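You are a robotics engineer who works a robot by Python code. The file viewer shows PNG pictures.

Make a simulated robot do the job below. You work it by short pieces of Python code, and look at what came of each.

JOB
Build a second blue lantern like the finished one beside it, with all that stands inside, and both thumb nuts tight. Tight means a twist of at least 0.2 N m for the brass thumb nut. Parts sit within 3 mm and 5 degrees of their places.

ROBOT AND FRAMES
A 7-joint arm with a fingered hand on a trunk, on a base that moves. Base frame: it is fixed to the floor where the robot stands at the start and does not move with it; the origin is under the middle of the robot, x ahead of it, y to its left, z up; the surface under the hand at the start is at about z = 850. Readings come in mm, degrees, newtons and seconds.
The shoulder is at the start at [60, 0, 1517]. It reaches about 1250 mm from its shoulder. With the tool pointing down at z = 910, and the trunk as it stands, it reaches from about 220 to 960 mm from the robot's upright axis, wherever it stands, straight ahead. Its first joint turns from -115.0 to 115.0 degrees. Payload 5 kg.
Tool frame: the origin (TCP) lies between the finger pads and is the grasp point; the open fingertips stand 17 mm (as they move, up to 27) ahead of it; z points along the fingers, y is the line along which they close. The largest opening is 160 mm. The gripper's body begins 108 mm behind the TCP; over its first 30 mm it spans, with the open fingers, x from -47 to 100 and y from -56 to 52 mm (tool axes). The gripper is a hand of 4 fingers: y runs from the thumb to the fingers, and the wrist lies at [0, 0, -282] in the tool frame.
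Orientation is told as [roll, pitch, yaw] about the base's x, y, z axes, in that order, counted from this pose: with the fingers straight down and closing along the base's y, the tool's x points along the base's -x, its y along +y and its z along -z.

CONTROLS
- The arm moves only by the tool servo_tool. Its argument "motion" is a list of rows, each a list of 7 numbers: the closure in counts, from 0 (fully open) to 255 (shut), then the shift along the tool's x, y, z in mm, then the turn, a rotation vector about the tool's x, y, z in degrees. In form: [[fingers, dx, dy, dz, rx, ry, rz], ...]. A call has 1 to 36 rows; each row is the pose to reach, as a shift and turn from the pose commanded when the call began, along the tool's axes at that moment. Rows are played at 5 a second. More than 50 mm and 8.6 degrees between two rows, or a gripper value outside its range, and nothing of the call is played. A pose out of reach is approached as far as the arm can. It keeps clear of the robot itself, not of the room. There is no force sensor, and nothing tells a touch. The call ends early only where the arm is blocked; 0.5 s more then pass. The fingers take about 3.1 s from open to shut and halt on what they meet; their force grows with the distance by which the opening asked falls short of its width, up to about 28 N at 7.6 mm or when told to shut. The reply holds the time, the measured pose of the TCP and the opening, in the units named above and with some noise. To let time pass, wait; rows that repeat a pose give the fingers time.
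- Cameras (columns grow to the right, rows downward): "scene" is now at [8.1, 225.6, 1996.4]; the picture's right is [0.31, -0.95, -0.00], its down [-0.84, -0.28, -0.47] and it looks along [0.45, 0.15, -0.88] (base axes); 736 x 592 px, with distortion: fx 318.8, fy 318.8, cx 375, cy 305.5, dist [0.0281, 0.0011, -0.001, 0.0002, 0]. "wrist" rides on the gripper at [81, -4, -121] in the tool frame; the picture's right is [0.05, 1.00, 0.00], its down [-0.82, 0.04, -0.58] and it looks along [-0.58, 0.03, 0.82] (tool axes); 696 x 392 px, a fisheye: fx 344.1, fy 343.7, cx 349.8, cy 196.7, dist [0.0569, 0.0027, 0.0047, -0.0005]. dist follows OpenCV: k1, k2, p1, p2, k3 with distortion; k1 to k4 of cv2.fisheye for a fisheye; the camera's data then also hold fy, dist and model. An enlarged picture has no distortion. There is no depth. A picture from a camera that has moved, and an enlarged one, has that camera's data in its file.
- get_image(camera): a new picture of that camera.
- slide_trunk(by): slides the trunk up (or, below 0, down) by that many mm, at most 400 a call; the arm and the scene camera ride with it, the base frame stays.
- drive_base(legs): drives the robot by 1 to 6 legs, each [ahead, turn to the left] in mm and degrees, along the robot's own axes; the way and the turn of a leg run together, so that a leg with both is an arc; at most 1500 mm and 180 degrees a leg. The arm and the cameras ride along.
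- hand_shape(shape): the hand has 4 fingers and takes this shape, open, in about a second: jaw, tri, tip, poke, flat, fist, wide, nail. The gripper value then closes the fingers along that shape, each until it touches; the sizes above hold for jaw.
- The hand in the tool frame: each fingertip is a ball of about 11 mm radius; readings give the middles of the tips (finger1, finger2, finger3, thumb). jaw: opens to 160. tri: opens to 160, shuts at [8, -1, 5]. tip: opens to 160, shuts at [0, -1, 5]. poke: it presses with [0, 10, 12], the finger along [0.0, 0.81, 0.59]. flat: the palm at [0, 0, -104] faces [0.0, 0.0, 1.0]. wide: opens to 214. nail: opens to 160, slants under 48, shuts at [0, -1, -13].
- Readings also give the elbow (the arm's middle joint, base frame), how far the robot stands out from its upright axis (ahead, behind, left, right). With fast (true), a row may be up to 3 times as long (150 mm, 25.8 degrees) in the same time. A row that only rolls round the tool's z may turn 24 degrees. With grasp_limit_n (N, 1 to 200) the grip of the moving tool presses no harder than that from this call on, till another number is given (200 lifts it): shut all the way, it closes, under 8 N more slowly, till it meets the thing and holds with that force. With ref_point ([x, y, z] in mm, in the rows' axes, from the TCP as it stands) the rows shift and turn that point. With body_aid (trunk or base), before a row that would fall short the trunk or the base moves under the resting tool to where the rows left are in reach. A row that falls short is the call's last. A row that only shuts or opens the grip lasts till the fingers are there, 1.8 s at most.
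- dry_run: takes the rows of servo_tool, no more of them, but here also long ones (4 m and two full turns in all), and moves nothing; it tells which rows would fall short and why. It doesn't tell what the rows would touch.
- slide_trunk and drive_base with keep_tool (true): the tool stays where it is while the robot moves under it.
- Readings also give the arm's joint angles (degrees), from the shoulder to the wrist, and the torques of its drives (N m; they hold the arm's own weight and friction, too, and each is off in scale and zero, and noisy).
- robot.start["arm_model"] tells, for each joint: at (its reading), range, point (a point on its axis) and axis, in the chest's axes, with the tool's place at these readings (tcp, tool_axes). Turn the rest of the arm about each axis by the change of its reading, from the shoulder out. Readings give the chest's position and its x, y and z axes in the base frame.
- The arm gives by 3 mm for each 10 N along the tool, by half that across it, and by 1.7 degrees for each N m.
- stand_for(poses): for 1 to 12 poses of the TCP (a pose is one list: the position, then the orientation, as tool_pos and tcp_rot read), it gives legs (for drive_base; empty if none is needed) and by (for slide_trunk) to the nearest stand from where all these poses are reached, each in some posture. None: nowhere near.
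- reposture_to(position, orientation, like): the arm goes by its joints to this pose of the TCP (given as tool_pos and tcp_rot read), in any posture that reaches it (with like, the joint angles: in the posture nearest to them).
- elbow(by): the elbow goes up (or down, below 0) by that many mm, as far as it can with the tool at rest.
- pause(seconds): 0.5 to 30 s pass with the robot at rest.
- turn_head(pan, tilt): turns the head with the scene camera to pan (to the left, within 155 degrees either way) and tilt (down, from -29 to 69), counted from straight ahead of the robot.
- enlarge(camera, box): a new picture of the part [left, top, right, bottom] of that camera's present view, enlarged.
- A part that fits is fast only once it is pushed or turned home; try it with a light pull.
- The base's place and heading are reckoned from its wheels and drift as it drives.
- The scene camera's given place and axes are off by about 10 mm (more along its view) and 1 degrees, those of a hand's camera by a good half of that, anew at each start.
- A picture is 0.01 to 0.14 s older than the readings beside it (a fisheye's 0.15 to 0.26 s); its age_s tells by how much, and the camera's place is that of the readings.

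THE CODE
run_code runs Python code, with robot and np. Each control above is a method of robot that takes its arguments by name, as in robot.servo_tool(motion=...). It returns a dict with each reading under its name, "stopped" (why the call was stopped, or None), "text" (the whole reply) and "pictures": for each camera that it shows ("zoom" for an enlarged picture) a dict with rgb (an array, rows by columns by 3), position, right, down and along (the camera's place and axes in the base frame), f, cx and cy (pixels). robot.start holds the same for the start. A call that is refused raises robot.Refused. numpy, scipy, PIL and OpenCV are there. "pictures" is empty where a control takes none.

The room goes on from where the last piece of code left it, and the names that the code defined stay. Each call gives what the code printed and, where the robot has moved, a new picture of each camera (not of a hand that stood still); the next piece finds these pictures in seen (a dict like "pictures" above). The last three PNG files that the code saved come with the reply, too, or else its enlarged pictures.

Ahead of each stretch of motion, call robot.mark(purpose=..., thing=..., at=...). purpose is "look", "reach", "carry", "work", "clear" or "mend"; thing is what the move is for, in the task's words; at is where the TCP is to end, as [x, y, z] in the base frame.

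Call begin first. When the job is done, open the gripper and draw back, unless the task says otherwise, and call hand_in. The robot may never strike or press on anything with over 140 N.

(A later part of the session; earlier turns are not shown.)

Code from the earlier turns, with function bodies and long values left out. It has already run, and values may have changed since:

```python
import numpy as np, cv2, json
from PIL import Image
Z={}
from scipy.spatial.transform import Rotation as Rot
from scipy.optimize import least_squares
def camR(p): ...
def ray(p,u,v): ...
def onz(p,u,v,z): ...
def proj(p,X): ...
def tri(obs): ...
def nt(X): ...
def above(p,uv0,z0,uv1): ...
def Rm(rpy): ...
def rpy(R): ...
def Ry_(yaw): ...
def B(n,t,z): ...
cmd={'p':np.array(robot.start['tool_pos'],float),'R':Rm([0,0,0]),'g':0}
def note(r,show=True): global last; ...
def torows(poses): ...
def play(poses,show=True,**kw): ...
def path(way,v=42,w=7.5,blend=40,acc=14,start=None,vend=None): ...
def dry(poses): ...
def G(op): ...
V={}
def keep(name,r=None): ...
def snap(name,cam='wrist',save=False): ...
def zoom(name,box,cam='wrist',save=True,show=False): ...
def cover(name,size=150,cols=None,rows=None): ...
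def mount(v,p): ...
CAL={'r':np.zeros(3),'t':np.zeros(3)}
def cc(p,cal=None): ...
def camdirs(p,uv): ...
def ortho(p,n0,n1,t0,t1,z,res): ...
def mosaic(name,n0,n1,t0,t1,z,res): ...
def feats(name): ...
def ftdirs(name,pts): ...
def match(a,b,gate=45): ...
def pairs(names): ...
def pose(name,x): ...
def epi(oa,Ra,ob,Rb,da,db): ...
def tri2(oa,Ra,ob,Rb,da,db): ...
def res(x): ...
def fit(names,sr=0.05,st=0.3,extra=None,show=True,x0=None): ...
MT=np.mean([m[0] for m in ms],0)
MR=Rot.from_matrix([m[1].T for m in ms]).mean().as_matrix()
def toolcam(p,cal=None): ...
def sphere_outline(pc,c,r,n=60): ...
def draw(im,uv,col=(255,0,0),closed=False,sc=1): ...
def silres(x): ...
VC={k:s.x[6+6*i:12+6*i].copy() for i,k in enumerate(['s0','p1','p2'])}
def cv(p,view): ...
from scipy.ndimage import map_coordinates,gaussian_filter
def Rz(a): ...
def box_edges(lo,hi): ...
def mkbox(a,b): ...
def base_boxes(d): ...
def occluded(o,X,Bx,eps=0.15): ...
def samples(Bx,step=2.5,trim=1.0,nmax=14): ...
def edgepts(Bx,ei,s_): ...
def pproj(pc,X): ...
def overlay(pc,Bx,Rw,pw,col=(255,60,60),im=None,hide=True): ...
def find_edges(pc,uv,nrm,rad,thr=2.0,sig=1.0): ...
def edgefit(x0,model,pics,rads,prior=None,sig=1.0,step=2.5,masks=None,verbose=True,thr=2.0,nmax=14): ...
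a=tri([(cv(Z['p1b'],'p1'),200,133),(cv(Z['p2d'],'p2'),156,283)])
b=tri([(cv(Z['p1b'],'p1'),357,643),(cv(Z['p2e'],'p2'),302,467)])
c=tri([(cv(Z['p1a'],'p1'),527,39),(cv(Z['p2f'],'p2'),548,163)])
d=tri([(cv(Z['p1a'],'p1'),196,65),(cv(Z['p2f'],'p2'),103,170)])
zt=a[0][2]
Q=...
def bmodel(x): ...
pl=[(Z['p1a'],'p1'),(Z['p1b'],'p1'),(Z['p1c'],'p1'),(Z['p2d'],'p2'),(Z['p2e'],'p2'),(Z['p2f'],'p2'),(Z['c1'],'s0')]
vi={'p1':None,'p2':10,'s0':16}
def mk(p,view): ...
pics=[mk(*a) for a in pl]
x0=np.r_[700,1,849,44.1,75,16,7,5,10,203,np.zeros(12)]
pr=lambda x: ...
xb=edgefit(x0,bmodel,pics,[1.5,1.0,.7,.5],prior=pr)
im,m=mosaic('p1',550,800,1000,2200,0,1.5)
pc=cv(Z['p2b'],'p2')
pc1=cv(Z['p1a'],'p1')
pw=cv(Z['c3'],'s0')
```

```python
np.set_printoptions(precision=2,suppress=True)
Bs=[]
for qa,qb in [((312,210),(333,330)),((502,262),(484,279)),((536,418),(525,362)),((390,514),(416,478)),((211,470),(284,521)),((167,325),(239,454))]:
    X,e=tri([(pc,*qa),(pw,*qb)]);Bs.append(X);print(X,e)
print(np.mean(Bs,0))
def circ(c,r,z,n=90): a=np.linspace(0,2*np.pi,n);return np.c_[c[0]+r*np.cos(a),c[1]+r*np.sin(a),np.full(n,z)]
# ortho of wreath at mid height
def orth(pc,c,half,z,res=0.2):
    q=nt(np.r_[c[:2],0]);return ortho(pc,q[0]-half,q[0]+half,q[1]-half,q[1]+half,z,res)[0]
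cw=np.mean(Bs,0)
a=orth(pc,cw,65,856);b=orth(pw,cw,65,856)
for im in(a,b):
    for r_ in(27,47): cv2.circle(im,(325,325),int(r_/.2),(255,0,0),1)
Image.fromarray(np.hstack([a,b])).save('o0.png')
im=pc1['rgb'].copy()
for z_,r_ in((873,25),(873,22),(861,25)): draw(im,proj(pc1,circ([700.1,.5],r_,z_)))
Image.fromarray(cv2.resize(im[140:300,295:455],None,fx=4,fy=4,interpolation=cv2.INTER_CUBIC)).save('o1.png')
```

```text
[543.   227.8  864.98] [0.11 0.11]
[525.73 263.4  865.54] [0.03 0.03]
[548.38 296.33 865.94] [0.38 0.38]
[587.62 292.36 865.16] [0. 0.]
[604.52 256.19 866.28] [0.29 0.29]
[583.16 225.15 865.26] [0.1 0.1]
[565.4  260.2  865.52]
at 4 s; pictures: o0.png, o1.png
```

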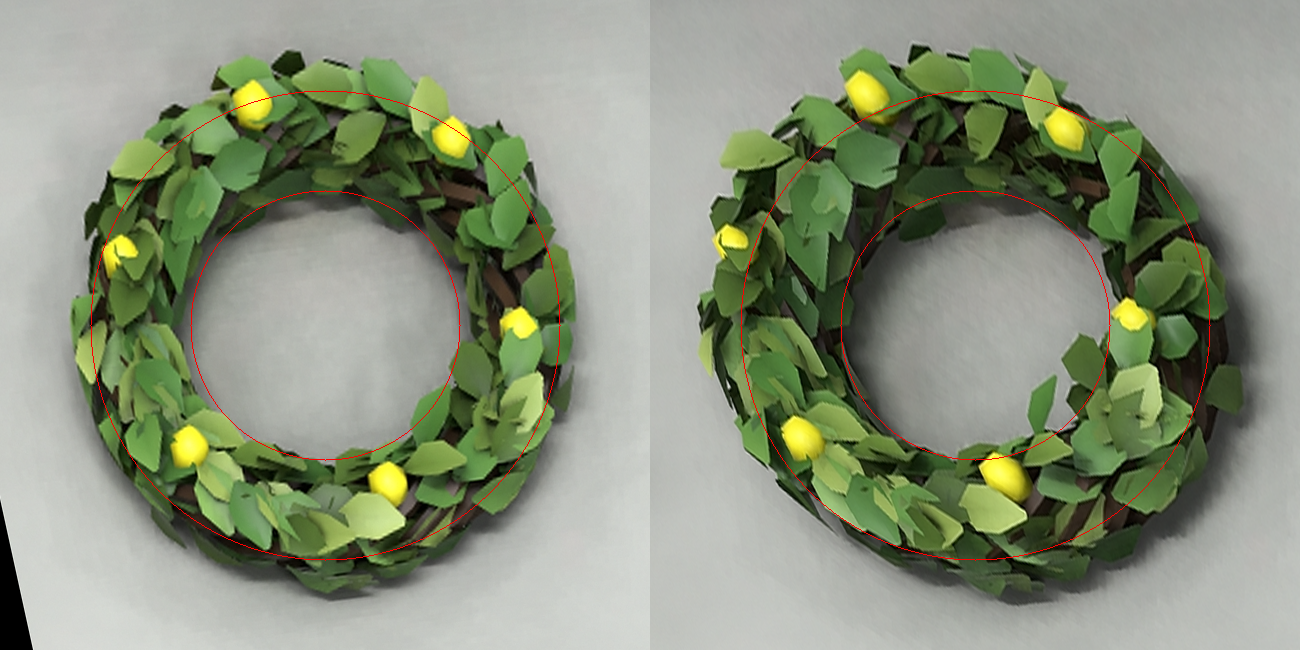

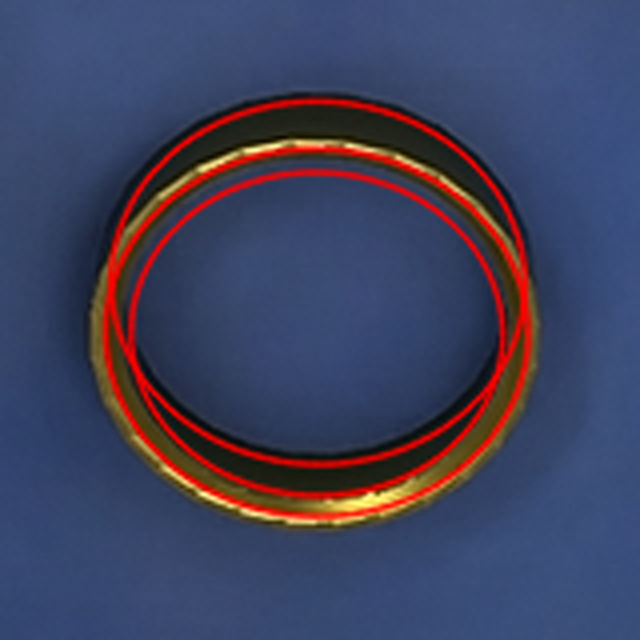

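```python
th=np.radians(36.9);nv=np.array([np.cos(th),np.sin(th),0]);tv=np.array([np.sin(th),-np.cos(th),0])
pa=cv(Z['p2a'],'p2')
Fb=np.array([onz(pa,*q,879.3) for q in [(359,317),(271,307),(178,388),(175,469)]]);print(Fb)
sF=least_squares(lambda c:np.linalg.norm(Fb[:,:2]-c,axis=1)-39.5,[175,375]);print(sF.x,sF.fun)
print('fin berries',np.degrees(np.arctan2(*(Fb[:,:2]-sF.x).T[::-1])))
print('new berries',np.degrees(np.arctan2(*(np.array(Bs)[:,:2]-cw[:2]).T[::-1])),np.linalg.norm(np.array(Bs)[:,:2]-cw[:2],axis=1))
e=[onz(pa,*q,847) for q in[(148,171),(3,470)]];print(e,np.degrees(np.arctan2(*(e[1]-e[0])[:2][::-1])))
pr_=cv(Z['p2c'],'p2')
print('rack',[nt(onz(pr_,*q,853)) for q in[(186,40),(479,70),(103,336)]])
print('pane tops',[nt(onz(pr_,*q,1040)) for q in[(340,357),(287,470),(255,536),(212,622)]])
print('wreath',nt(cw),'lantern',nt([700.1,.5,0]),'stud',nt([795.2,-.6,0]))
print('back edge',[nt(onz(pc,*q,847)) for q in [(5,583),(690,641)]],[nt(onz(pc1,*q,847)) for q in [(5,387),(690,412)]])
pf=cv(Z['p1_75_75'],'p1');print('floor line',[nt(onz(pf,*q,0)) for q in[(5,432),(200,440.5),(412,450.5)]])
Image.fromarray(np.hstack([orth(pa,np.r_[sF.x,0],65,877),orth(pc,cw,65,863)])).save('o0.png')
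```

```text
[[131.94 375.75 879.3 ]
 [155.62 344.79 879.3 ]
 [195.38 350.   879.3 ]
 [211.06 385.89 879.3 ]]
[171.38 381.18] [ 0.3   0.15 -0.16  0.46]
fin berries [-172.16 -113.41  -52.4     6.78]
new berries [-124.66  175.39  115.23   55.36   -5.86  -63.13] [39.4  39.8  39.93 39.08 39.33 39.3 ]
[array([156.87, 275.41, 847.  ]), array([259.44, 351.08, 847.  ])] 36.41765980434376
rack [array([487.93,  23.24, 853.  ]), array([ 487.85, -116.19,  853.  ]), array([668.05,  22.31, 853.  ])]
pane tops [array([ 511.18,    6.96, 1040.  ]), array([ 565.37,    7.04, 1040.  ]), array([ 601.88,    7.49, 1040.  ]), array([ 656.16,    8.67, 1040.  ])]
wreath [608.38 131.4  865.52] lantern [560.16 419.95   0.  ] stud [635.55 477.93   0.  ]
back edge [array([689.98, 201.16, 847.  ]), array([689.94,  43.36, 847.  ])] [array([689.95, 623.51, 847.  ]), array([690.65, 234.62, 847.  ])]
floor line [array([ 693.65, 2440.06,    0.  ]), array([ 693.83, 2102.67,    0.  ]), array([ 695.36, 1732.61,    0.  ])]
at 4 s; pictures: o0.png
```

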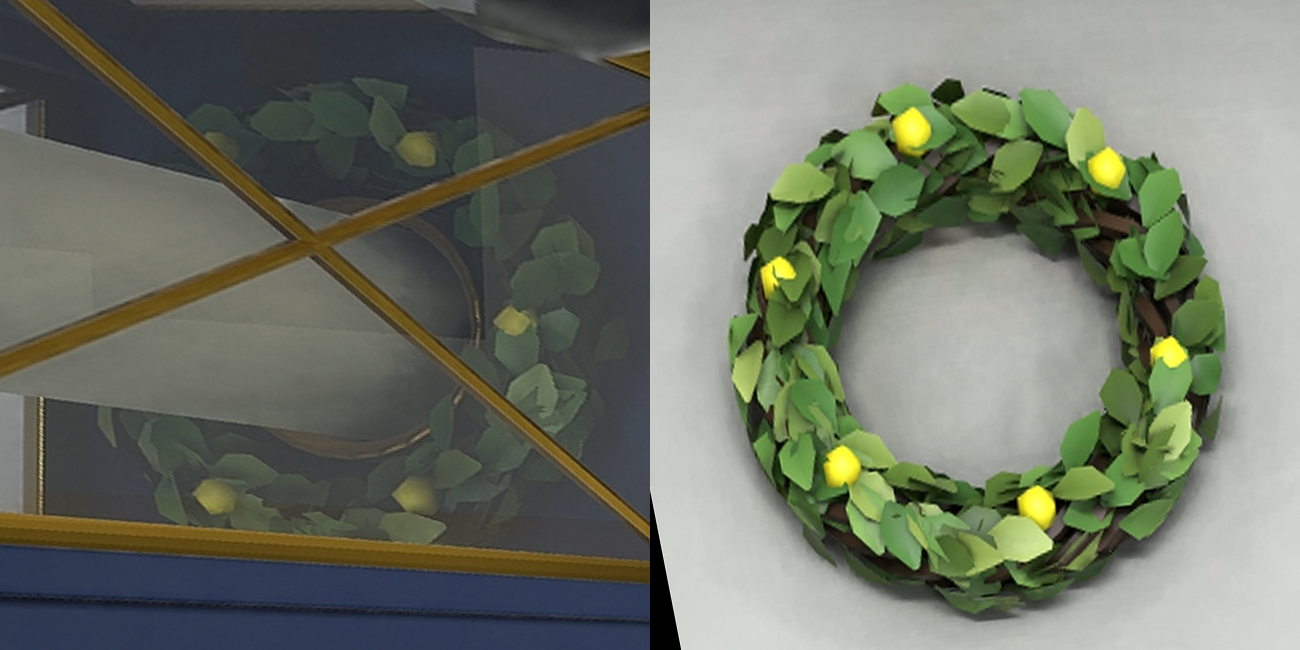

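```python
cw=np.array([565.4,260.2,0.])
def at(c,z): return np.array([c[0],c[1],z],float)
P=path([(at(cw,1040)-nv*15,Ry_(26),G(130)),(at(cw,915),Ry_(25),G(122))],blend=60)
print(len(P));dry(P+[(at(cw,865),Ry_(25),G(122))])
robot.mark(purpose='reach',thing='wreath',at=at(cw,865).tolist())
r=play(P);keep('p3');cover('p3');print(mount(V['p3'],V['p3']['w']))
zoom('h3',[370,245,500,345],'scene');
```

```text
12
every row is in reach
fingertips at the last pose, as now bent (base frame): [[500.0, 328.0, 859.0], [527.0, 341.0, 859.0], [555.0, 354.0, 859.0], [604.0, 176.0, 861.0]]
t 7.2 stopped None pos [565.4, 258.8, 916.1] nt [607.53 132.52 916.1 ] rot [-0.2, 0.1, 24.9] open 121.0
  cmd [565.4 260.2 915. ] [ 0.  0. 25.] q [-26.1, 69.6, 1.2, 105.1, -13.4, 5.5, -75.0] 
  tau [0.41, -38.96, -0.07, -2.6, 0.22, -0.01, -0.01] tips [[30.3, 71.2, 5.3], [-0.3, 71.0, 5.6], [-30.6, 70.3, 6.4], [0.8, -74.1, 4.1]] elbow [494.1, 214.6, 1653.8] 524.0 chest 1518.4
(array([  81.74,   -4.58, -119.24]), array([[ 0.05,  1.  , -0.  ],
       [-0.81,  0.04, -0.58],
       [-0.58,  0.03,  0.82]]))
at 7 s; pictures: scene, wrist, h3.png
```

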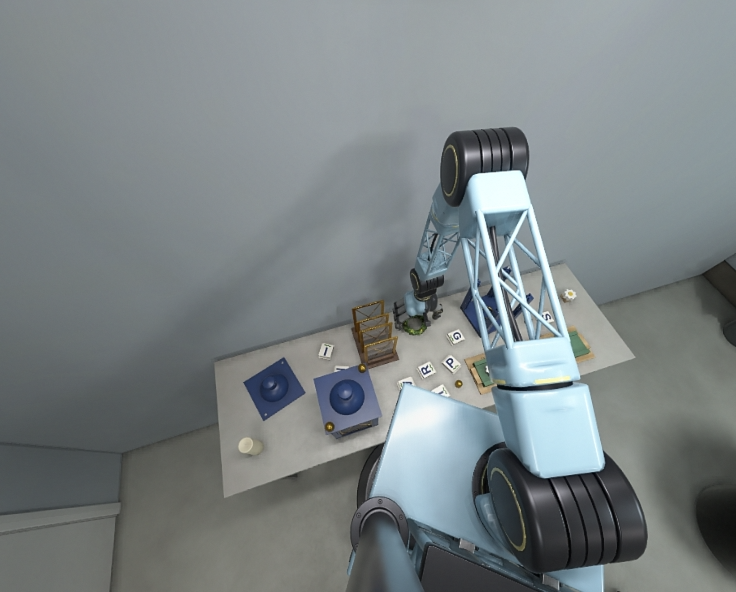

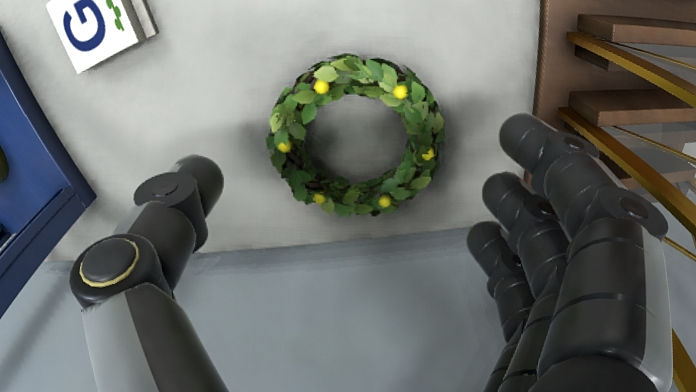

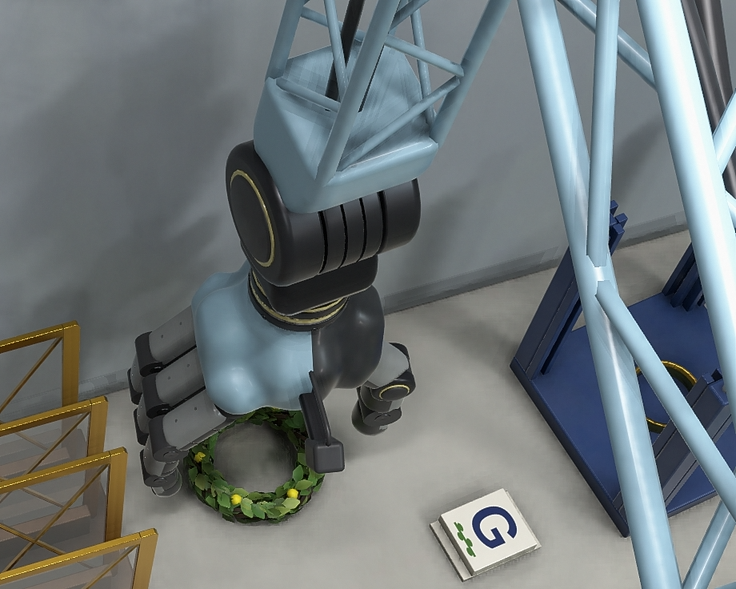

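```python
def tcp_from_cam(p):
    R=camR(p)@MR.T;return np.array(p['position'])-R@MT,R
for k in('s0','p1','p2','p3'):
    a,R_=tcp_from_cam(V[k]['w']);print(k,'cam',a,rpy(R_),'read',V[k]['p'],rpy(V[k]['R']),'cmd',V[k]['cp'])
w3=cc(V['p3']['w'])
def blob(p,uv,rad=9,fn=None):
    im=p['rgb'].astype(float);u,v=map(int,uv);s_=im[max(v-rad,0):v+rad+1,max(u-rad,0):u+rad+1]
    m=(s_[...,0]>170)&(s_[...,1]>150)&(s_[...,2]<0.45*s_[...,0]);yy,xx=np.nonzero(m);return xx.mean()+max(u-rad,0),yy.mean()+max(v-rad,0)
Bn=np.array([onz(w3,*blob(w3,q),865.5) for q in[(322,87),(400,92),(429,154),(385,201),(319,199),(284,147)]]);print(Bn,Bn.mean(0))
print([tri([(w3,*blob(w3,q)),(pc,*qa)]) for q,qa in[((322,87),(312,210)),((400,92),(502,262)),((385,201),(390,514))]])
def onx(pc,u,v,x):
    o,d=ray(pc,u,v);return o+d*(x-o[0])/d[0]
tc=toolcam(V['p3']['w'])
print('open',[onx(tc,*q,43) for q in[(588,146),(622,202)]],[onx(tc,*q,15) for q in[(141,186),(135,252)]])
print('121',[onx(tc,*q,43) for q in[(573,143),(635,207)]],[onx(tc,*q,15) for q in[(165,190),(110,262)]])
zoom('k1',[490,100,690,300]);zoom('k2',[50,140,240,330]);
```

```text
s0 cam [ 569.07 -214.75 1146.12] [ 0.   -0.01  0.12] read [ 569.1 -213.7 1145.7] [0.1 0.  0. ] cmd [ 569.1 -213.7 1145.7]
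p1 cam [ 571.34  -95.31 1175.83] [-0.16 -0.09 36.1 ] read [ 571.6  -95.5 1175.7] [-0.2 -0.1 36.2] cmd [ 572.04  -94.7  1175.  ]
p2 cam [ 399.92   99.25 1174.84] [ 0.06  0.2  39.78] read [ 400.3   98.6 1175.4] [-0.   0.2 39.8] cmd [ 400.36  102.15 1175.  ]
p3 cam [565.35 257.48 914.19] [-0.18  0.01 24.95] read [565.4 258.8 916.1] [-0.2  0.1 24.9] cmd [565.4 260.2 915. ]
code23:9: RuntimeWarning: Mean of empty slice.
  m=(s_[...,0]>170)&(s_[...,1]>150)&(s_[...,2]<0.45*s_[...,0]);yy,xx=np.nonzero(m);return xx.mean()+max(u-rad,0),yy.mean()+max(v-rad,0)
numpy/_core/_methods.py:144: RuntimeWarning: invalid value encountered in scalar divide
  ret = ret.dtype.type(ret / rcount)
[[545.14 226.82 865.5 ]
 [528.55 263.06 865.5 ]
 [551.34 297.13 865.5 ]
 [591.65 291.74 865.5 ]
 [   nan    nan    nan]
 [585.75 222.84 865.5 ]] [nan nan nan]
[(array([544.01, 227.28, 865.25]), array([1.24, 1.24])), (array([528.78, 265.25, 860.4 ]), array([1.17, 1.17])), (array([582.4 , 285.71, 877.73]), array([1.76, 1.76]))]
open [array([ 43.  ,  78.2 , -24.98]), array([ 43.  ,  67.41, -58.85])] [array([ 15.  , -82.28, -22.42]), array([ 15.  , -66.36, -56.28])]
121 [array([ 43.  ,  71.98, -24.1 ]), array([ 43.  ,  70.91, -60.85])] [array([ 15.  , -70.8 , -24.23]), array([ 15.  , -72.62, -61.38])]
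at 7 s; pictures: k1.png, k2.png
```

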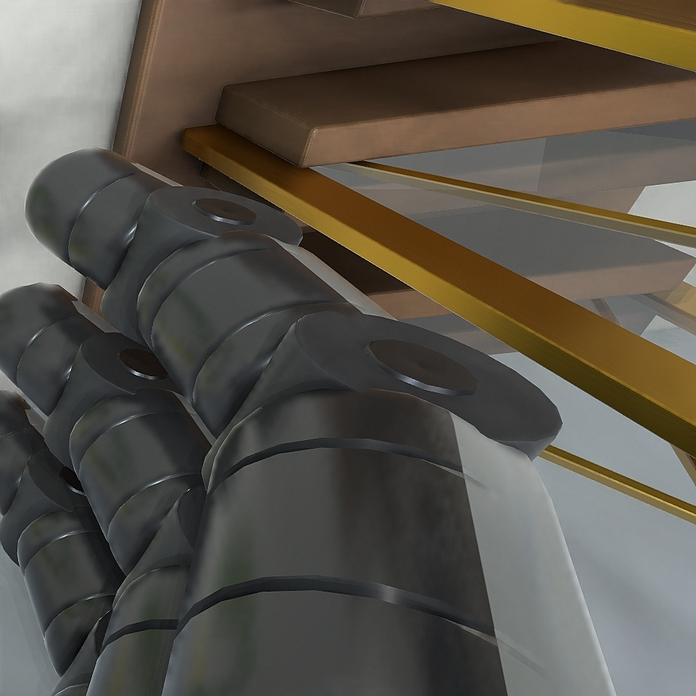

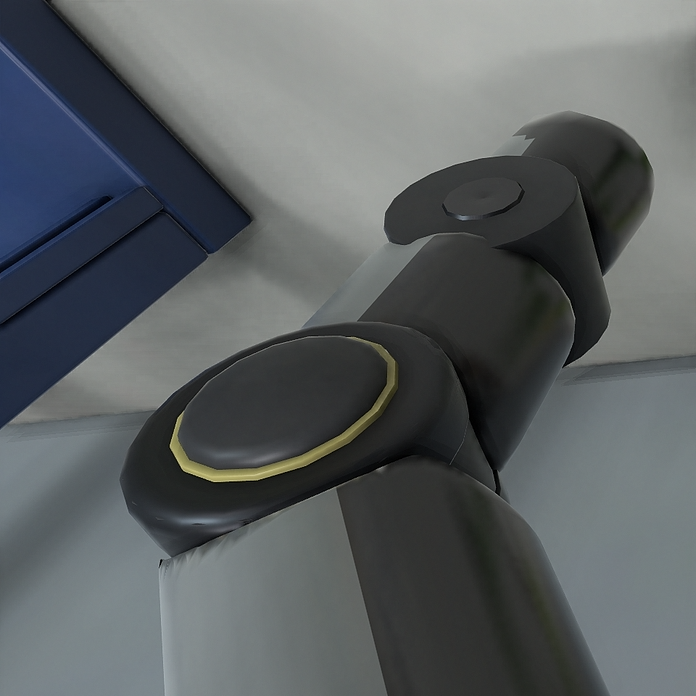

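```python
np.set_printoptions(precision=3,suppress=True)
ZP=863;RG=(200,720,-700,850)
M={}
for k in('s0','p1','p2','p3'): feats(k)
pairs(['s0','p1','p2','p3'])
def readdelta(k):
    """delta (camera frame r,t) that would put the camera where the TCP reading says"""
    v=V[k];p=v['w'];R=camR(p);R2=v['R']@MR;o2=v['p']+v['R']@MT
    return np.r_[Rot.from_matrix(R.T@R2).as_rotvec(degrees=True),R.T@(o2-np.array(p['position']))]
def fit(names,sr=0.1,st=0.7,extra=None,show=True,x0=None):
    idx={k:6+6*i for i,k in enumerate(names)};rd={k:readdelta(k) for k in names};sg=np.r_[[sr]*3,[st]*3]
    def ps(k,x): return pose(k,x[:6]+x[idx[k]:idx[k]+6])
    def res(x):
        out=[x[:3]/0.6,x[3:6]/5,np.concatenate(silres(x))/2]
        for k in names: d=x[idx[k]:idx[k]+6];out+= [d/sg,(d-rd[k])/sg]
        for (a,b),(da,db) in M.items():
            if a in idx and b in idx and len(da):
                e=epi(*ps(a,x),*ps(b,x),da,db)/0.0005;out.append(e/(1+e*e/2)**.45)
        if extra: out.append(extra(x,ps))
        return np.concatenate(out)
    if x0 is None:
        x0=np.zeros(6+6*len(names));x0[:3]=CAL['r'];x0[3:6]=CAL['t']
        for k in names: x0[idx[k]:idx[k]+6]=VC.get(k,np.zeros(6))
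    s=least_squares(res,x0)
    if show:
        print('cost',s.cost,'mount',s.x[:6],'sd',np.sqrt(np.diag(np.linalg.inv(s.jac.T@s.jac)))[:6])
        for k in names: print(' ',k,s.x[idx[k]:idx[k]+6],'read',rd[k])
        for (a,b),(da,db) in M.items():
            if a in idx and b in idx and len(da)>5:
                e=epi(*ps(a,s.x),*ps(b,s.x),da,db);print(' ',a,b,len(e),'med',np.median(abs(e)).round(5),end=';')
    return s,ps,idx
# berries as full 3D ties
for k,q in(('q1',(322,87)),('q2',(400,92)),('q3',(429,154)),('q4',(385,201)),('q5',(319,199)),('q6',(284,147))): pass
zoom('p3a',[258,45,452,225])
s,ps,idx=fit(['s0','p1','p2','p3'])
```

```text
s0 p1 85
s0 p2 37
s0 p3 5
p1 p2 161
p1 p3 12
p2 p3 21
cost 148.84334915060754 mount [-0.279 -0.113 -0.314 -3.255 -3.724 -0.27 ] sd [0.116 0.08  0.112 0.666 0.637 1.094]
  s0 [ 0.01   0.041  0.063  0.288  0.043 -0.22 ] read [ 0.002  0.01   0.158  1.007 -0.167  0.396]
  p1 [-0.013  0.03   0.076  0.098 -0.175  0.531] read [-0.008  0.026 -0.104 -0.368 -0.032  0.156]
  p2 [-0.02  -0.09  -0.138 -0.627  0.345 -0.39 ] read [ 0.005 -0.035 -0.054 -0.638  0.203 -0.553]
  p3 [ 0.059 -0.014  0.01   0.729  0.773 -0.479] read [ 0.089 -0.047  0.033  1.256  1.87  -1.179]
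  s0 p1 85 med 0.00023;  s0 p2 37 med 0.00025;  p1 p2 161 med 0.00021;  p1 p3 12 med 0.00021;  p2 p3 21 med 0.00032;
at 7 s; pictures: p3a.png
```

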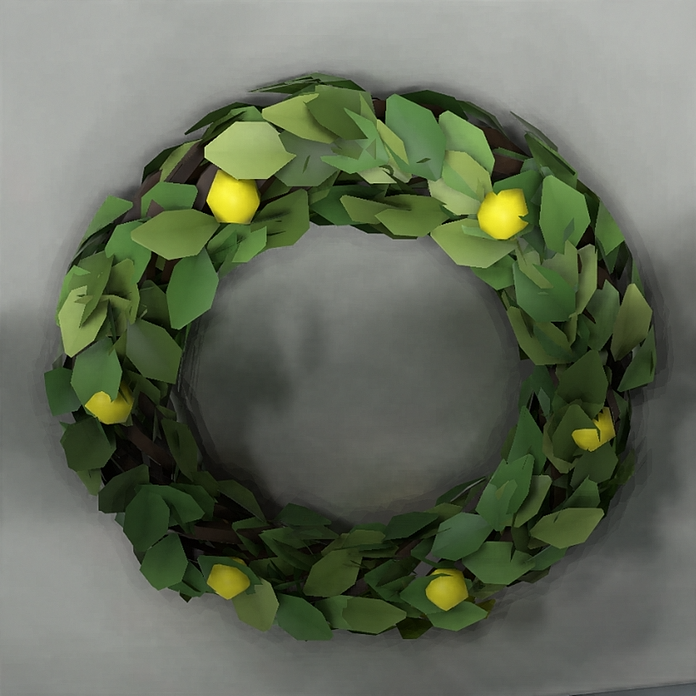

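```python
MI={}
def matchi(a,b,gate=45):
    pa,da=V[a]['ft'][:2];pb,db=V[b]['ft'][:2]
    if len(pa)<3 or len(pb)<3: return []
    D=np.sqrt(np.maximum((da**2).sum(1)[:,None]+(db**2).sum(1)[None]-2*da@db.T,0));S=np.linalg.norm(pa[:,None]-pb[None],axis=2)
    D[S>gate]=1e4;j=D.argmin(1);s=np.partition(D,1,axis=1)
    ok=(s[:,0]<0.75*s[:,1])&(s[:,0]<230)&(D.argmin(0)[j]==np.arange(len(pa)))&(V[a]['ft'][5]<25)
    i=np.where(ok)[0]
    if not len(i): return []
    def P_(k): return pose(k,np.r_[CAL['r'],CAL['t']]+VC.get(k,np.zeros(6)))
    e=epi(*P_(a),*P_(b),ftdirs(a,pa[i]),ftdirs(b,pb[j[i]]))
    lim=0.002 if (a in VC and b in VC) else 0.006
    return [((a,)+tuple(pa[k].round(2)),(b,)+tuple(pb[j[k]].round(2))) for k in i[abs(e)<lim]]
MAN=[]
def man(obs): MAN.append([(v,camdirs(p,[uv])[0]) for v,p,uv in obs])
for q2,q0,q3 in [((312,210),(333,330),(233,197)),((502,262),(484,279),(502,214)),((536,418),(525,362),(593,429)),((390,514),(416,478),(446,589)),((211,470),(284,521),(228,579)),((167,325),(239,454),(109,403))]:
    man([('p2',Z['p2b'],q2),('s0',Z['c3'],q0),('p3',Z['p3a'],q3)])
def tracks(names):
    par={}
    def f(a):
        while par.setdefault(a,a)!=a: a=par[a]
        return a
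    for i,a in enumerate(names):
        for b in names[i+1:]:
            if 'ft' not in V[a] or 'ft' not in V[b]: continue
            if (a,b) not in MI: MI[a,b]=matchi(a,b)
            for u,v in MI[a,b]: par[f(u)]=f(v)
    gr={}
    for k in list(par): gr.setdefault(f(k),[]).append(k)
    T=[[(k[0],ftdirs(k[0],np.array([k[1:]]))[0]) for k in g] for g in gr.values() if len({k[0] for k in g})==len(g)]
    return [t2 for t2 in([o for o in t if o[0] in names] for t in MAN) if len(t2)>1],T
def BA(names,sr=0.1,st=0.7,show=True,apply=True):
    Tm,Ta=tracks(names);T=Tm+Ta;ni={k:i for i,k in enumerate(names)}
    ti=np.array([i for i,t in enumerate(T) for o in t]);vi_=np.array([ni[o[0]] for t in T for o in t]);dd=np.array([o[1] for t in T for o in t])
    rd=np.array([readdelta(k) for k in names]);sg=np.r_[[sr]*3,[st]*3]
    O0=np.array([V[k]['w']['position'] for k in names]);R0_=np.array([camR(V[k]['w']) for k in names])
    def geo(x):
        d=x[6:].reshape(-1,6)+x[:6];O=O0+np.einsum('nij,nj->ni',R0_,d[:,3:]);Rr=R0_@Rot.from_rotvec(d[:,:3],degrees=True).as_matrix()
        o=O[vi_];u=np.einsum('nij,nj->ni',Rr[vi_],dd);Mx=np.eye(3)-u[:,:,None]*u[:,None];wt=np.ones(len(o))
        for _ in range(2):
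            A=np.zeros((len(T),3,3));b=np.zeros((len(T),3));np.add.at(A,ti,Mx*wt[:,None,None]);np.add.at(b,ti,np.einsum('nij,nj->ni',Mx,o)*wt[:,None])
            X=np.linalg.solve(A+1e-12*np.eye(3),b[...,None])[...,0];L=np.linalg.norm(X[ti]-o,axis=1);wt=(400/L)**2
        return X,np.einsum('nij,nj->ni',Mx,X[ti]-o),L
    def res(x):
        X,e,L=geo(x);e=e/np.hypot(L*0.0004,0.12)[:,None];q=np.zeros(len(T));np.add.at(q,ti,(e*e).sum(1));e=e/((1+q/3)**.42)[ti][:,None]
        d=x[6:].reshape(-1,6)
        return np.r_[x[:3]/.6,x[3:6]/5,np.concatenate(silres(x))/2,(d/sg).ravel(),((d-rd)/sg).ravel(),e.ravel()]
    x0=np.r_[CAL['r'],CAL['t'],np.concatenate([VC.get(k,np.zeros(6)) for k in names])]
    s=least_squares(res,x0,max_nfev=40);X,e,L=geo(s.x)
    if show:
        print('tracks',len(T),'3+',sum(len(t)>2 for t in T),'mount',s.x[:6],'sd',np.sqrt(np.diag(np.linalg.inv(s.jac.T@s.jac)))[:6])
        for i,k in enumerate(names): print(' ',k,(vi_==i).sum(),'med',np.median(np.linalg.norm(e[vi_==i],axis=1)).round(2) if (vi_==i).any() else '-',s.x[6+6*i:12+6*i],'read',rd[i])
    if apply:
        CAL['r']=s.x[:3].copy();CAL['t']=s.x[3:6].copy()
        for i,k in enumerate(names): VC[k]=s.x[6+6*i:12+6*i].copy()
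    return X,e
X,e=BA(['s0','p1','p2','p3']);print(X[:6],X[:6].mean(0),np.linalg.norm(e[:18],axis=1))
```

```text
tracks 256 3+ 41 mount [-0.396 -0.057 -0.353 -3.383 -4.181 -0.669] sd [0.108 0.076 0.11  0.655 0.609 1.08 ]
  s0 118 med 0.12 [ 0.012  0.047  0.139  0.47   0.032 -0.197] read [ 0.002  0.01   0.158  1.007 -0.167  0.396]
  p1 212 med 0.08 [-0.04   0.015  0.147  0.087 -0.229  0.406] read [-0.008  0.026 -0.104 -0.368 -0.032  0.156]
  p2 190 med 0.09 [-0.039 -0.12  -0.079 -0.739  0.399 -0.48 ] read [ 0.005 -0.035 -0.054 -0.638  0.203 -0.553]
  p3 37 med 0.04 [ 0.106  0.03  -0.198  0.71   0.694 -0.35 ] read [ 0.089 -0.047  0.033  1.256  1.87  -1.179]
[[544.35  227.836 867.681]
 [527.586 263.405 868.217]
 [549.687 295.448 869.464]
 [588.943 291.743 868.9  ]
 [605.758 256.314 869.082]
 [583.679 224.497 868.612]] [566.667 259.874 868.659] [0.062 0.02  0.006 0.273 0.481 0.068 0.478 0.247 0.054 0.266 0.375 0.055
 0.197 0.267 0.031 0.551 0.555 0.12 ]
at 7 s; pictures: none, as the robot has not moved
```

```python
def truetcp(k):
    v=V[k];q=cc(v['w'],{'r':VC[k][:3],'t':VC[k][3:]});return tcp_from_cam(q)
for k in('s0','p1','p2','p3'): a,R_=truetcp(k);print(k,a,rpy(R_),a-V[k]['cp'])
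pics=[mk(*a) for a in pl];x0=xb.copy();x0[2]+=3;x0[10:]=0
x0[:3]=xb[:3]+[1.2,0,3]
xb=edgefit(x0,bmodel,pics,[2,1.5,1.0,.7,.5],prior=pr);print(xb)
cw=np.array([566.7,259.9,0]);cmd['p']=cmd['p']+[0,-1.8,0]
P=path([(at(cw,868.3),Ry_(25),G(116))],v=20,acc=8)
robot.mark(purpose='reach',thing='wreath',at=at(cw,868.3).tolist())
P+=[(P[-1][0],P[-1][1],G(78))]*3
r=play(P,grasp_limit_n=10);keep('p4');V['p4']['w']=snap('p4w')
```

```text
s0 [ 568.924 -214.154 1146.285] [0.119 0.011 0.037] [-0.176 -0.454  0.585]
p1 [ 571.359  -95.126 1175.425] [-0.062 -0.126 35.989] [-0.683 -0.425  0.425]
p2 [ 400.733   98.568 1175.517] [-0.081  0.151 39.772] [ 0.371 -3.584  0.517]
p3 [565.12  258.231 914.723] [-0.271  0.114 25.132] [-0.28  -1.969 -0.277]
[(485, 0.14), (203, 0.09), (128, 0.07), (56, 0.09), (27, 0.05), (210, 0.12), (268, 0.14)]
[700.311   0.376 849.998  44.037  74.403  15.082   7.283   4.621  15.187
 204.537   0.009   0.02    0.02   -0.074   0.109   0.23    0.008   0.003
   0.011  -0.352   0.153  -0.186]
t 10.3 stopped None pos [566.2, 261.4, 869.7] nt [609.731 130.92  869.7  ] rot [0.1, 0.0, 24.9] open 87.9
  cmd [566.7 259.9 868.3] [ 0.  0. 25.] q [-26.2, 74.8, 1.2, 101.0, -13.8, 4.3, -74.6] 
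  tau [1.37, -37.39, -0.67, -2.49, 0.3, 0.31, 0.1] tips [[29.8, 49.0, 6.5], [-0.3, 57.1, 5.8], [-30.0, 48.5, 5.3], [0.3, -61.7, 4.5]] elbow [502.1, 217.4, 1605.5] 532.0 chest 1518.4
at 10 s; pictures: scene, wrist
```

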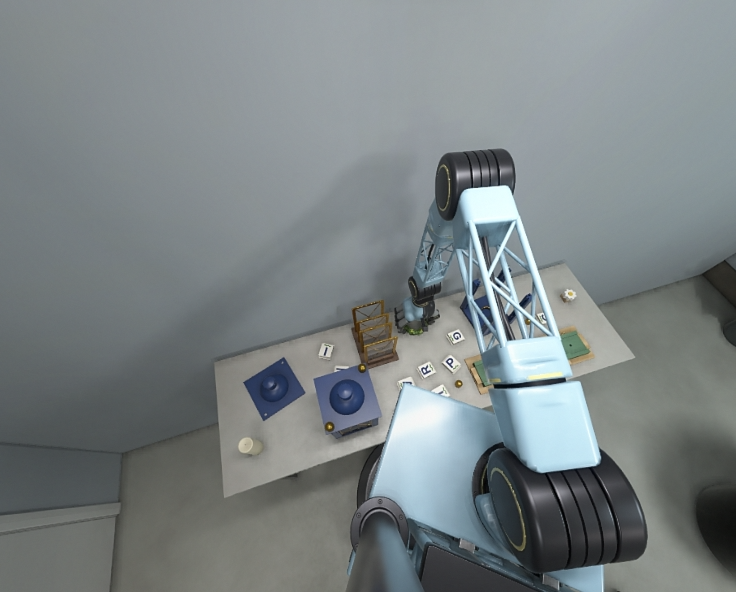

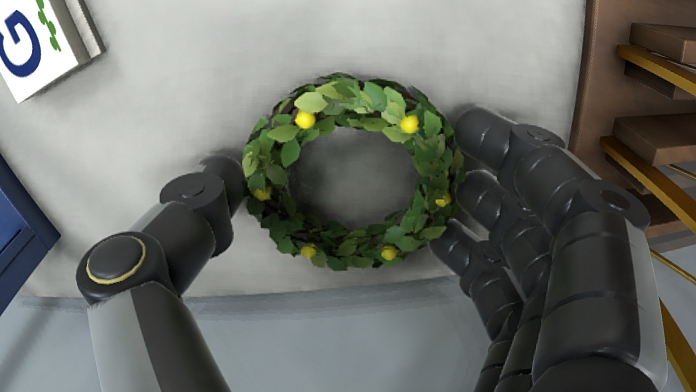

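```python
LC=np.array([700.3,0.4,0]);LY=44.04
av=np.array([np.cos(np.radians(LY)),np.sin(np.radians(LY)),0]);bv=np.array([av[1],-av[0],0])
g=cmd['g']
P=path([(at(cw,900),Ry_(25),g,16),(at(cw,1125)-nv*15,Ry_(27),g),(at(LC,1130),Ry_(LY),g),(at(LC,1095),Ry_(LY),g,20)],blend=[0,70,20])
print(len(P));dry(P+[(at(LC,884),Ry_(LY),g)])
print(np.array([nt(p[0]) for p in P]).round())
robot.mark(purpose='carry',thing='wreath',at=at(LC,884).tolist())
r=play(P);keep('p5');cover('p5')
zoom('p5a',[215,20,495,300]);zoom('h5',[450,215,600,340],'scene');
```

```text
18
every row is in reach
fingertips at the last pose, as now bent (base frame): [[645.0, 16.0, 879.0], [661.0, 42.0, 879.0], [688.0, 57.0, 879.0], [743.0, -43.0, 881.0]]
[[ 609.  132.  877.]
 [ 609.  132.  892.]
 [ 609.  132.  908.]
 [ 607.  132.  936.]
 [ 604.  132.  974.]
 [ 602.  132. 1014.]
 [ 599.  132. 1054.]
 [ 596.  139. 1093.]
 [ 591.  167. 1120.]
 [ 586.  206. 1126.]
 [ 581.  246. 1127.]
 [ 576.  285. 1128.]
 [ 571.  325. 1128.]
 [ 567.  365. 1129.]
 [ 563.  399. 1130.]
 [ 560.  418. 1121.]
 [ 560.  420. 1103.]
 [ 560.  420. 1095.]]
t 14.4 stopped None pos [700.0, 1.8, 1096.0] nt [ 560.86   418.855 1096.   ] rot [0.0, 0.0, 43.9] open 87.5
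  cmd [ 700.3    0.4 1095. ] [ 0.    0.   44.04] q [10.8, 53.7, 14.1, 104.7, -27.6, 25.1, -110.8] 
  tau [-0.65, -37.6, 2.64, -7.49, 0.14, -0.16, 0.14] tips [[30.0, 47.9, 6.3], [0.1, 56.3, 5.3], [-30.0, 48.5, 5.3], [0.3, -61.7, 4.5]] elbow [483.0, -70.3, 1778.3] 344.0 chest 1517.9
at 14 s; pictures: scene, wrist, p5a.png, h5.png
```

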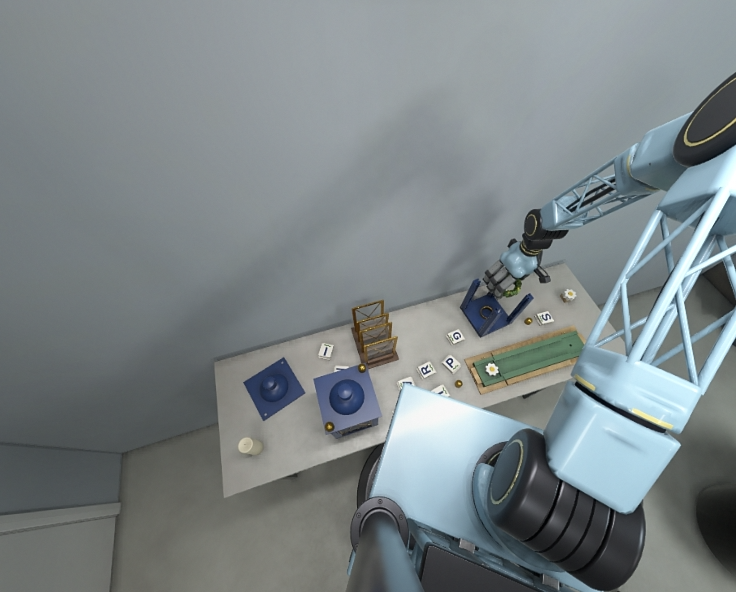

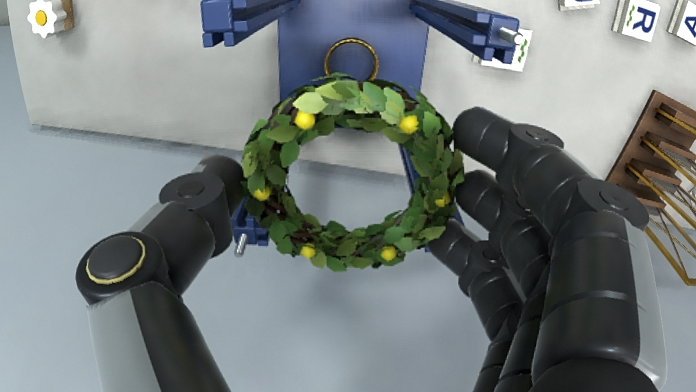

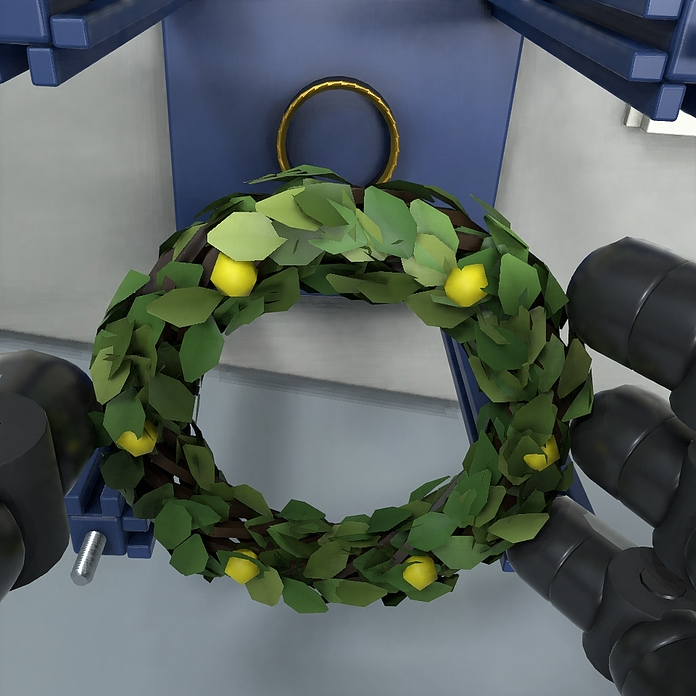

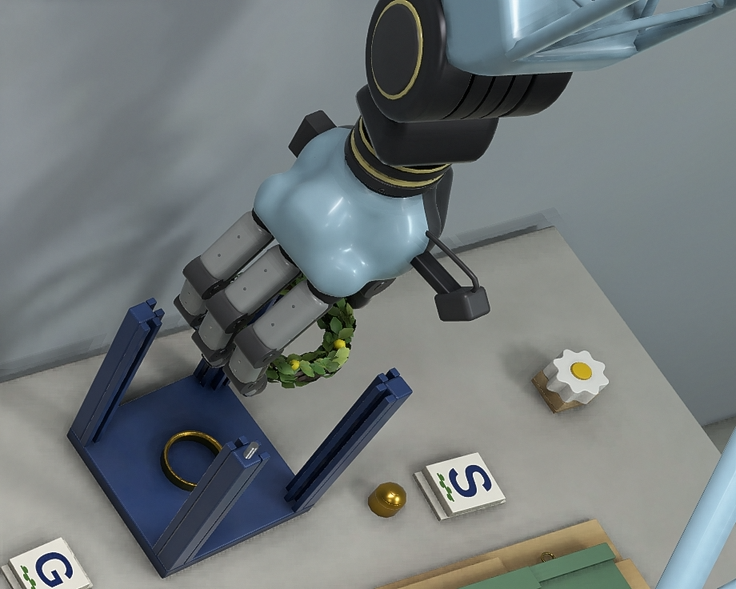

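```python
DIM=xb[4:10].copy()
def pcam(base,d):
    q=cc(base,{'r':d[:3],'t':d[3:]});return q
def prep(p):
    if '_g1' not in p: p['_g1']=[gaussian_filter(p['rgb'][...,k].astype('f4'),1.0) for k in range(3)]
    return p
def lightcam(p,pos,R): 
    prep(p);return {'rgb':p['rgb'],'_g1':p['_g1'],'f':p['f'],'cx':p['cx'],'cy':p['cy'],'position':pos,'right':R[:,0],'down':R[:,1],'along':R[:,2]}
def locate(view,pl_,model,x0,rads=(3,2,1.2,.7,.5),masks=None,sr=.3,st=3,**kw):
    """solve the camera's offset (r,t) in this view against a fixed model"""
    R=camR(pl_[0]);o=np.array(pl_[0]['position'])
    def mk_(p): return lambda x:lightcam(p,o+R@(CAL['t']+x[3:]),R@Rot.from_rotvec(CAL['r']+x[:3],degrees=True).as_matrix())
    pf=[mk_(p) for p in pl_]
    x=edgefit(x0,lambda x:model,pf,list(rads),prior=lambda x:np.r_[x[:3]/sr,x[3:]/st]*2,masks=masks,**kw)
    return x,[f(x) for f in pf]
BM=(base_boxes(DIM),Rz(LY),np.array([700.311,.376,850.0]))
zoom('p5b',[190,0,300,60],save=False);zoom('p5c',[425,0,535,80],save=False);zoom('p5d',[222,195,292,265],save=False)
def notblocked(p):
    def f(uv,X):
        g=prep(p)['_g1'];out=np.zeros(len(uv),bool)
        for du,dv in((0,0),(7,0),(-7,0),(0,7),(0,-7)):
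            u=np.clip(uv[:,0]+du,0,695).astype(int);v=np.clip(uv[:,1]+dv,0,695).astype(int)
            out|=(g[2][v,u]>1.35*g[0][v,u])&(g[2][v,u]>1.2*g[1][v,u])&(g[2][v,u]>30)
        return out
    return f
pl5=[Z[k] for k in('p5a','p5b','p5c','p5d')]
x5,c5=locate('p5',pl5,BM,np.zeros(6),masks=[notblocked(p) for p in pl5]);VC['p5']=x5
print(x5,readdelta('p5'));a,R_=truetcp('p5');print('tcp in the cage model frame',a,rpy(R_),'cmd',cmd['p'])
Image.fromarray(np.hstack([overlay(c5[0],*BM),overlay(c5[2],*BM)])).save('o0.png')
# wreath in the tool frame
tc=toolcam(Z['p5a']);Wb=(X[:6]-X[:6].mean(0))
uvb=np.array([(234,276),(466,285),(540,453),(420,573),(241,567),(136,439)],float)
sW=least_squares(lambda x:(proj(tc,Wb@(Rot.from_rotvec(x[3:],degrees=True).as_matrix()@Ry_(25).T).T+x[:3])-uvb).ravel(),np.zeros(6));print('berries centre in tool',sW.x,sW.fun.round(1))
# scene camera
obs=[(Z['b2'],(467,443),(-1,-1,0)),(Z['b2'],(253,540),(-1,1,0)),(Z['b2'],(117,338),(1,1,0)),(Z['b2'],(611,271),(-1,-1,1)),(Z['b2'],(205,153),(1,1,1))]
PW=[(p,uv,BM[2]+BM[1]@np.array([q[0]*74.4,q[1]*74.4,q[2]*204.5])) for p,uv,q in obs]
PW+=[(Z['b3'],uv,X[i]) for i,uv in enumerate([(556,277),(510,225),(537,167),(605,160),(650,210),(626,271)])]
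sS=least_squares(lambda x:np.r_[np.concatenate([(proj(cc(p,{'r':x[:3],'t':x[3:]}),Xw)[0]-uv) for p,uv,Xw in PW])/1.5,x[:3]/1,x[3:]/10],np.zeros(6));SC={'r':sS.x[:3],'t':sS.x[3:]};print(sS.x,sS.fun.round(1))
def scene_in_tool(p,k):
    q=cc(p,SC);a,R_=truetcp(k);q['position']=R_.T@(q['position']-a)
    for n_ in('right','down','along'): q[n_]=R_.T@q[n_]
    return q
sa,sb,s3=scene_in_tool(Z['d2'],'s0'),scene_in_tool(Z['h5'],'p5'),scene_in_tool(Z['h3'],'p3')
print('block',tri([(sa,331,217),(sb,320,110)]),tri([(sa,305,238),(sb,289,147)]))
print('camera',tri([(sa,338,410),(sb,461,305),(s3,325,456)]))
im=Z['h5']['rgb'].copy()
im=overlay(sb,[mkbox([-50,-57,-167],[50,57,-104])],np.eye(3),np.zeros(3),im=im);Image.fromarray(im).save('o1.png')
```

```text
[(124, 0.11), (88, 0.09), (71, 0.09), (32, 0.17)]
[ 0.094  0.226  0.208 -2.087  1.676  0.036] [-0.097  0.019 -0.037 -0.829  0.857  0.131]
tcp in the cage model frame [ 700.665    1.464 1096.277] [ 0.3    0.206 43.82 ] cmd [ 700.3    0.4 1095. ]
berries centre in tool [-0.513 -1.481 -0.067  0.484  0.143 -0.438] [-0.3 -1.  -0.4  0.6  0.8  0.3 -1.1 -1.   0.4  0.9  0.6  0.2]
[  2.828  -4.019  -2.803  68.983  58.266 -48.915] [  2.1  12.8  -2.2   6.2   3.8   5.2  -6.    5.2  -5.7  -0.3  45.2  -9.6
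  29.3  27.4 -15.6  31.5 -41.5   0.6 -26.2 -35.6  17.  -43.2   2.8  -4.
  -2.8   6.9   5.8  -4.9]
block (array([ -47.472,   -1.566, -171.55 ]), array([1.162, 1.162])) (array([ -61.414,   -6.207, -123.881]), array([3.955, 3.955]))
camera (array([ 104.326,  -16.243, -146.735]), array([9.465, 5.933, 4.614]))
at 14 s; pictures: o0.png, o1.png
```

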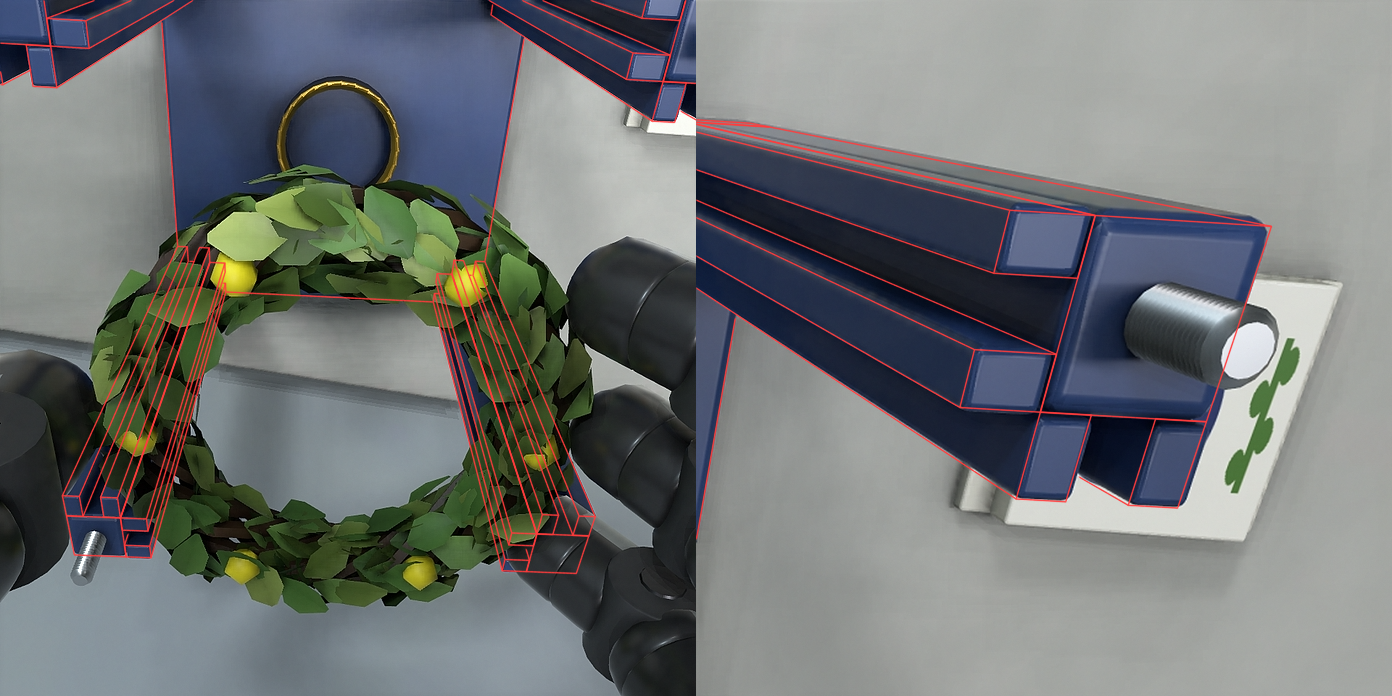

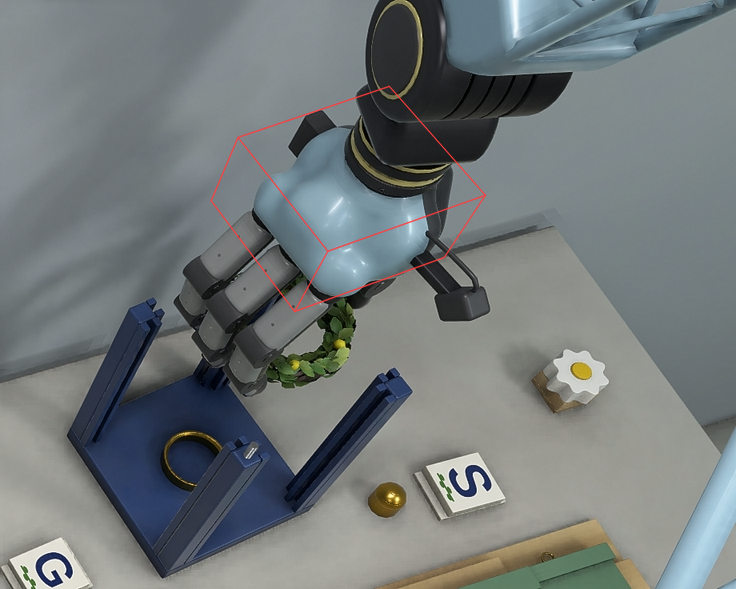

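```python
PW=PW[:5]+[(Z['b3'],uv,X[i]) for i,uv in enumerate([(626,271),(556,277),(510,225),(537,167),(605,160),(650,210)])]
PW+=[(Z['b2'],(444,52),np.array([795.3,-.9,1071.3])),(Z['b2'],(385,349),np.array([605.5,2.0,1071.3]))]
sS=least_squares(lambda x:np.r_[np.concatenate([(proj(cc(p,{'r':x[:3],'t':x[3:]}),Xw)[0]-uv) for p,uv,Xw in PW])/1.5,x[:3]/1,x[3:]/10],np.zeros(6));SC={'r':sS.x[:3],'t':sS.x[3:]};print(sS.x,sS.fun.round(1))
sa,sb,s3=scene_in_tool(Z['d2'],'s0'),scene_in_tool(Z['h5'],'p5'),scene_in_tool(Z['h3'],'p3')
print('block',tri([(sa,331,217),(sb,320,110)]),tri([(sa,305,238),(sb,289,147)]))
print('camera',tri([(sa,338,410),(sb,461,305),(s3,325,456)]))
def ony(pc,u,v,y):
    o,d=ray(pc,u,v);return o+d*(y-o[1])/d[1]
print([ony(sb,*q,-3) for q in[(320,110),(336,125)]],[ony(sb,*q,5) for q in[(305,116),(289,147)]])
ims=[]
for c_ in(sb,s3):
    im=overlay(c_,[mkbox([-50,-57,-167],[50,57,-104])],np.eye(3),np.zeros(3))
    for z_ in(-282,-200): draw(im,proj(c_,circ([0,0],59,z_)),(0,255,0))
    ims.append(im)
Image.fromarray(np.hstack(ims)).save('o1.png')
```

```text
[  0.395  -0.807  -0.731   0.575  -3.748 -17.808] [-1.4  0.2 -0.   1.1 -1.  -1.3  1.3  0.4 -1.  -0.1 -0.2 -0.3 -0.4  0.1
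  0.9 -0.2  0.3  0.4  0.7  0.5  0.2  0.6  0.8 -0.9 -0.5 -0.4  0.4 -0.8
 -0.7  0.1 -0.4 -1.8]
block (array([ -50.572,   14.934, -173.99 ]), array([2.949, 2.949])) (array([ -61.199,    8.983, -127.741]), array([0.29, 0.29]))
camera (array([  89.384,   -6.576, -137.592]), array([1.631, 1.333, 0.456]))
[array([ -62.189,   -3.   , -157.19 ]), array([ -46.589,   -3.   , -159.264])] [array([ -64.579,    5.   , -152.719]), array([ -63.768,    5.   , -122.434])]
at 14 s; pictures: o1.png
```

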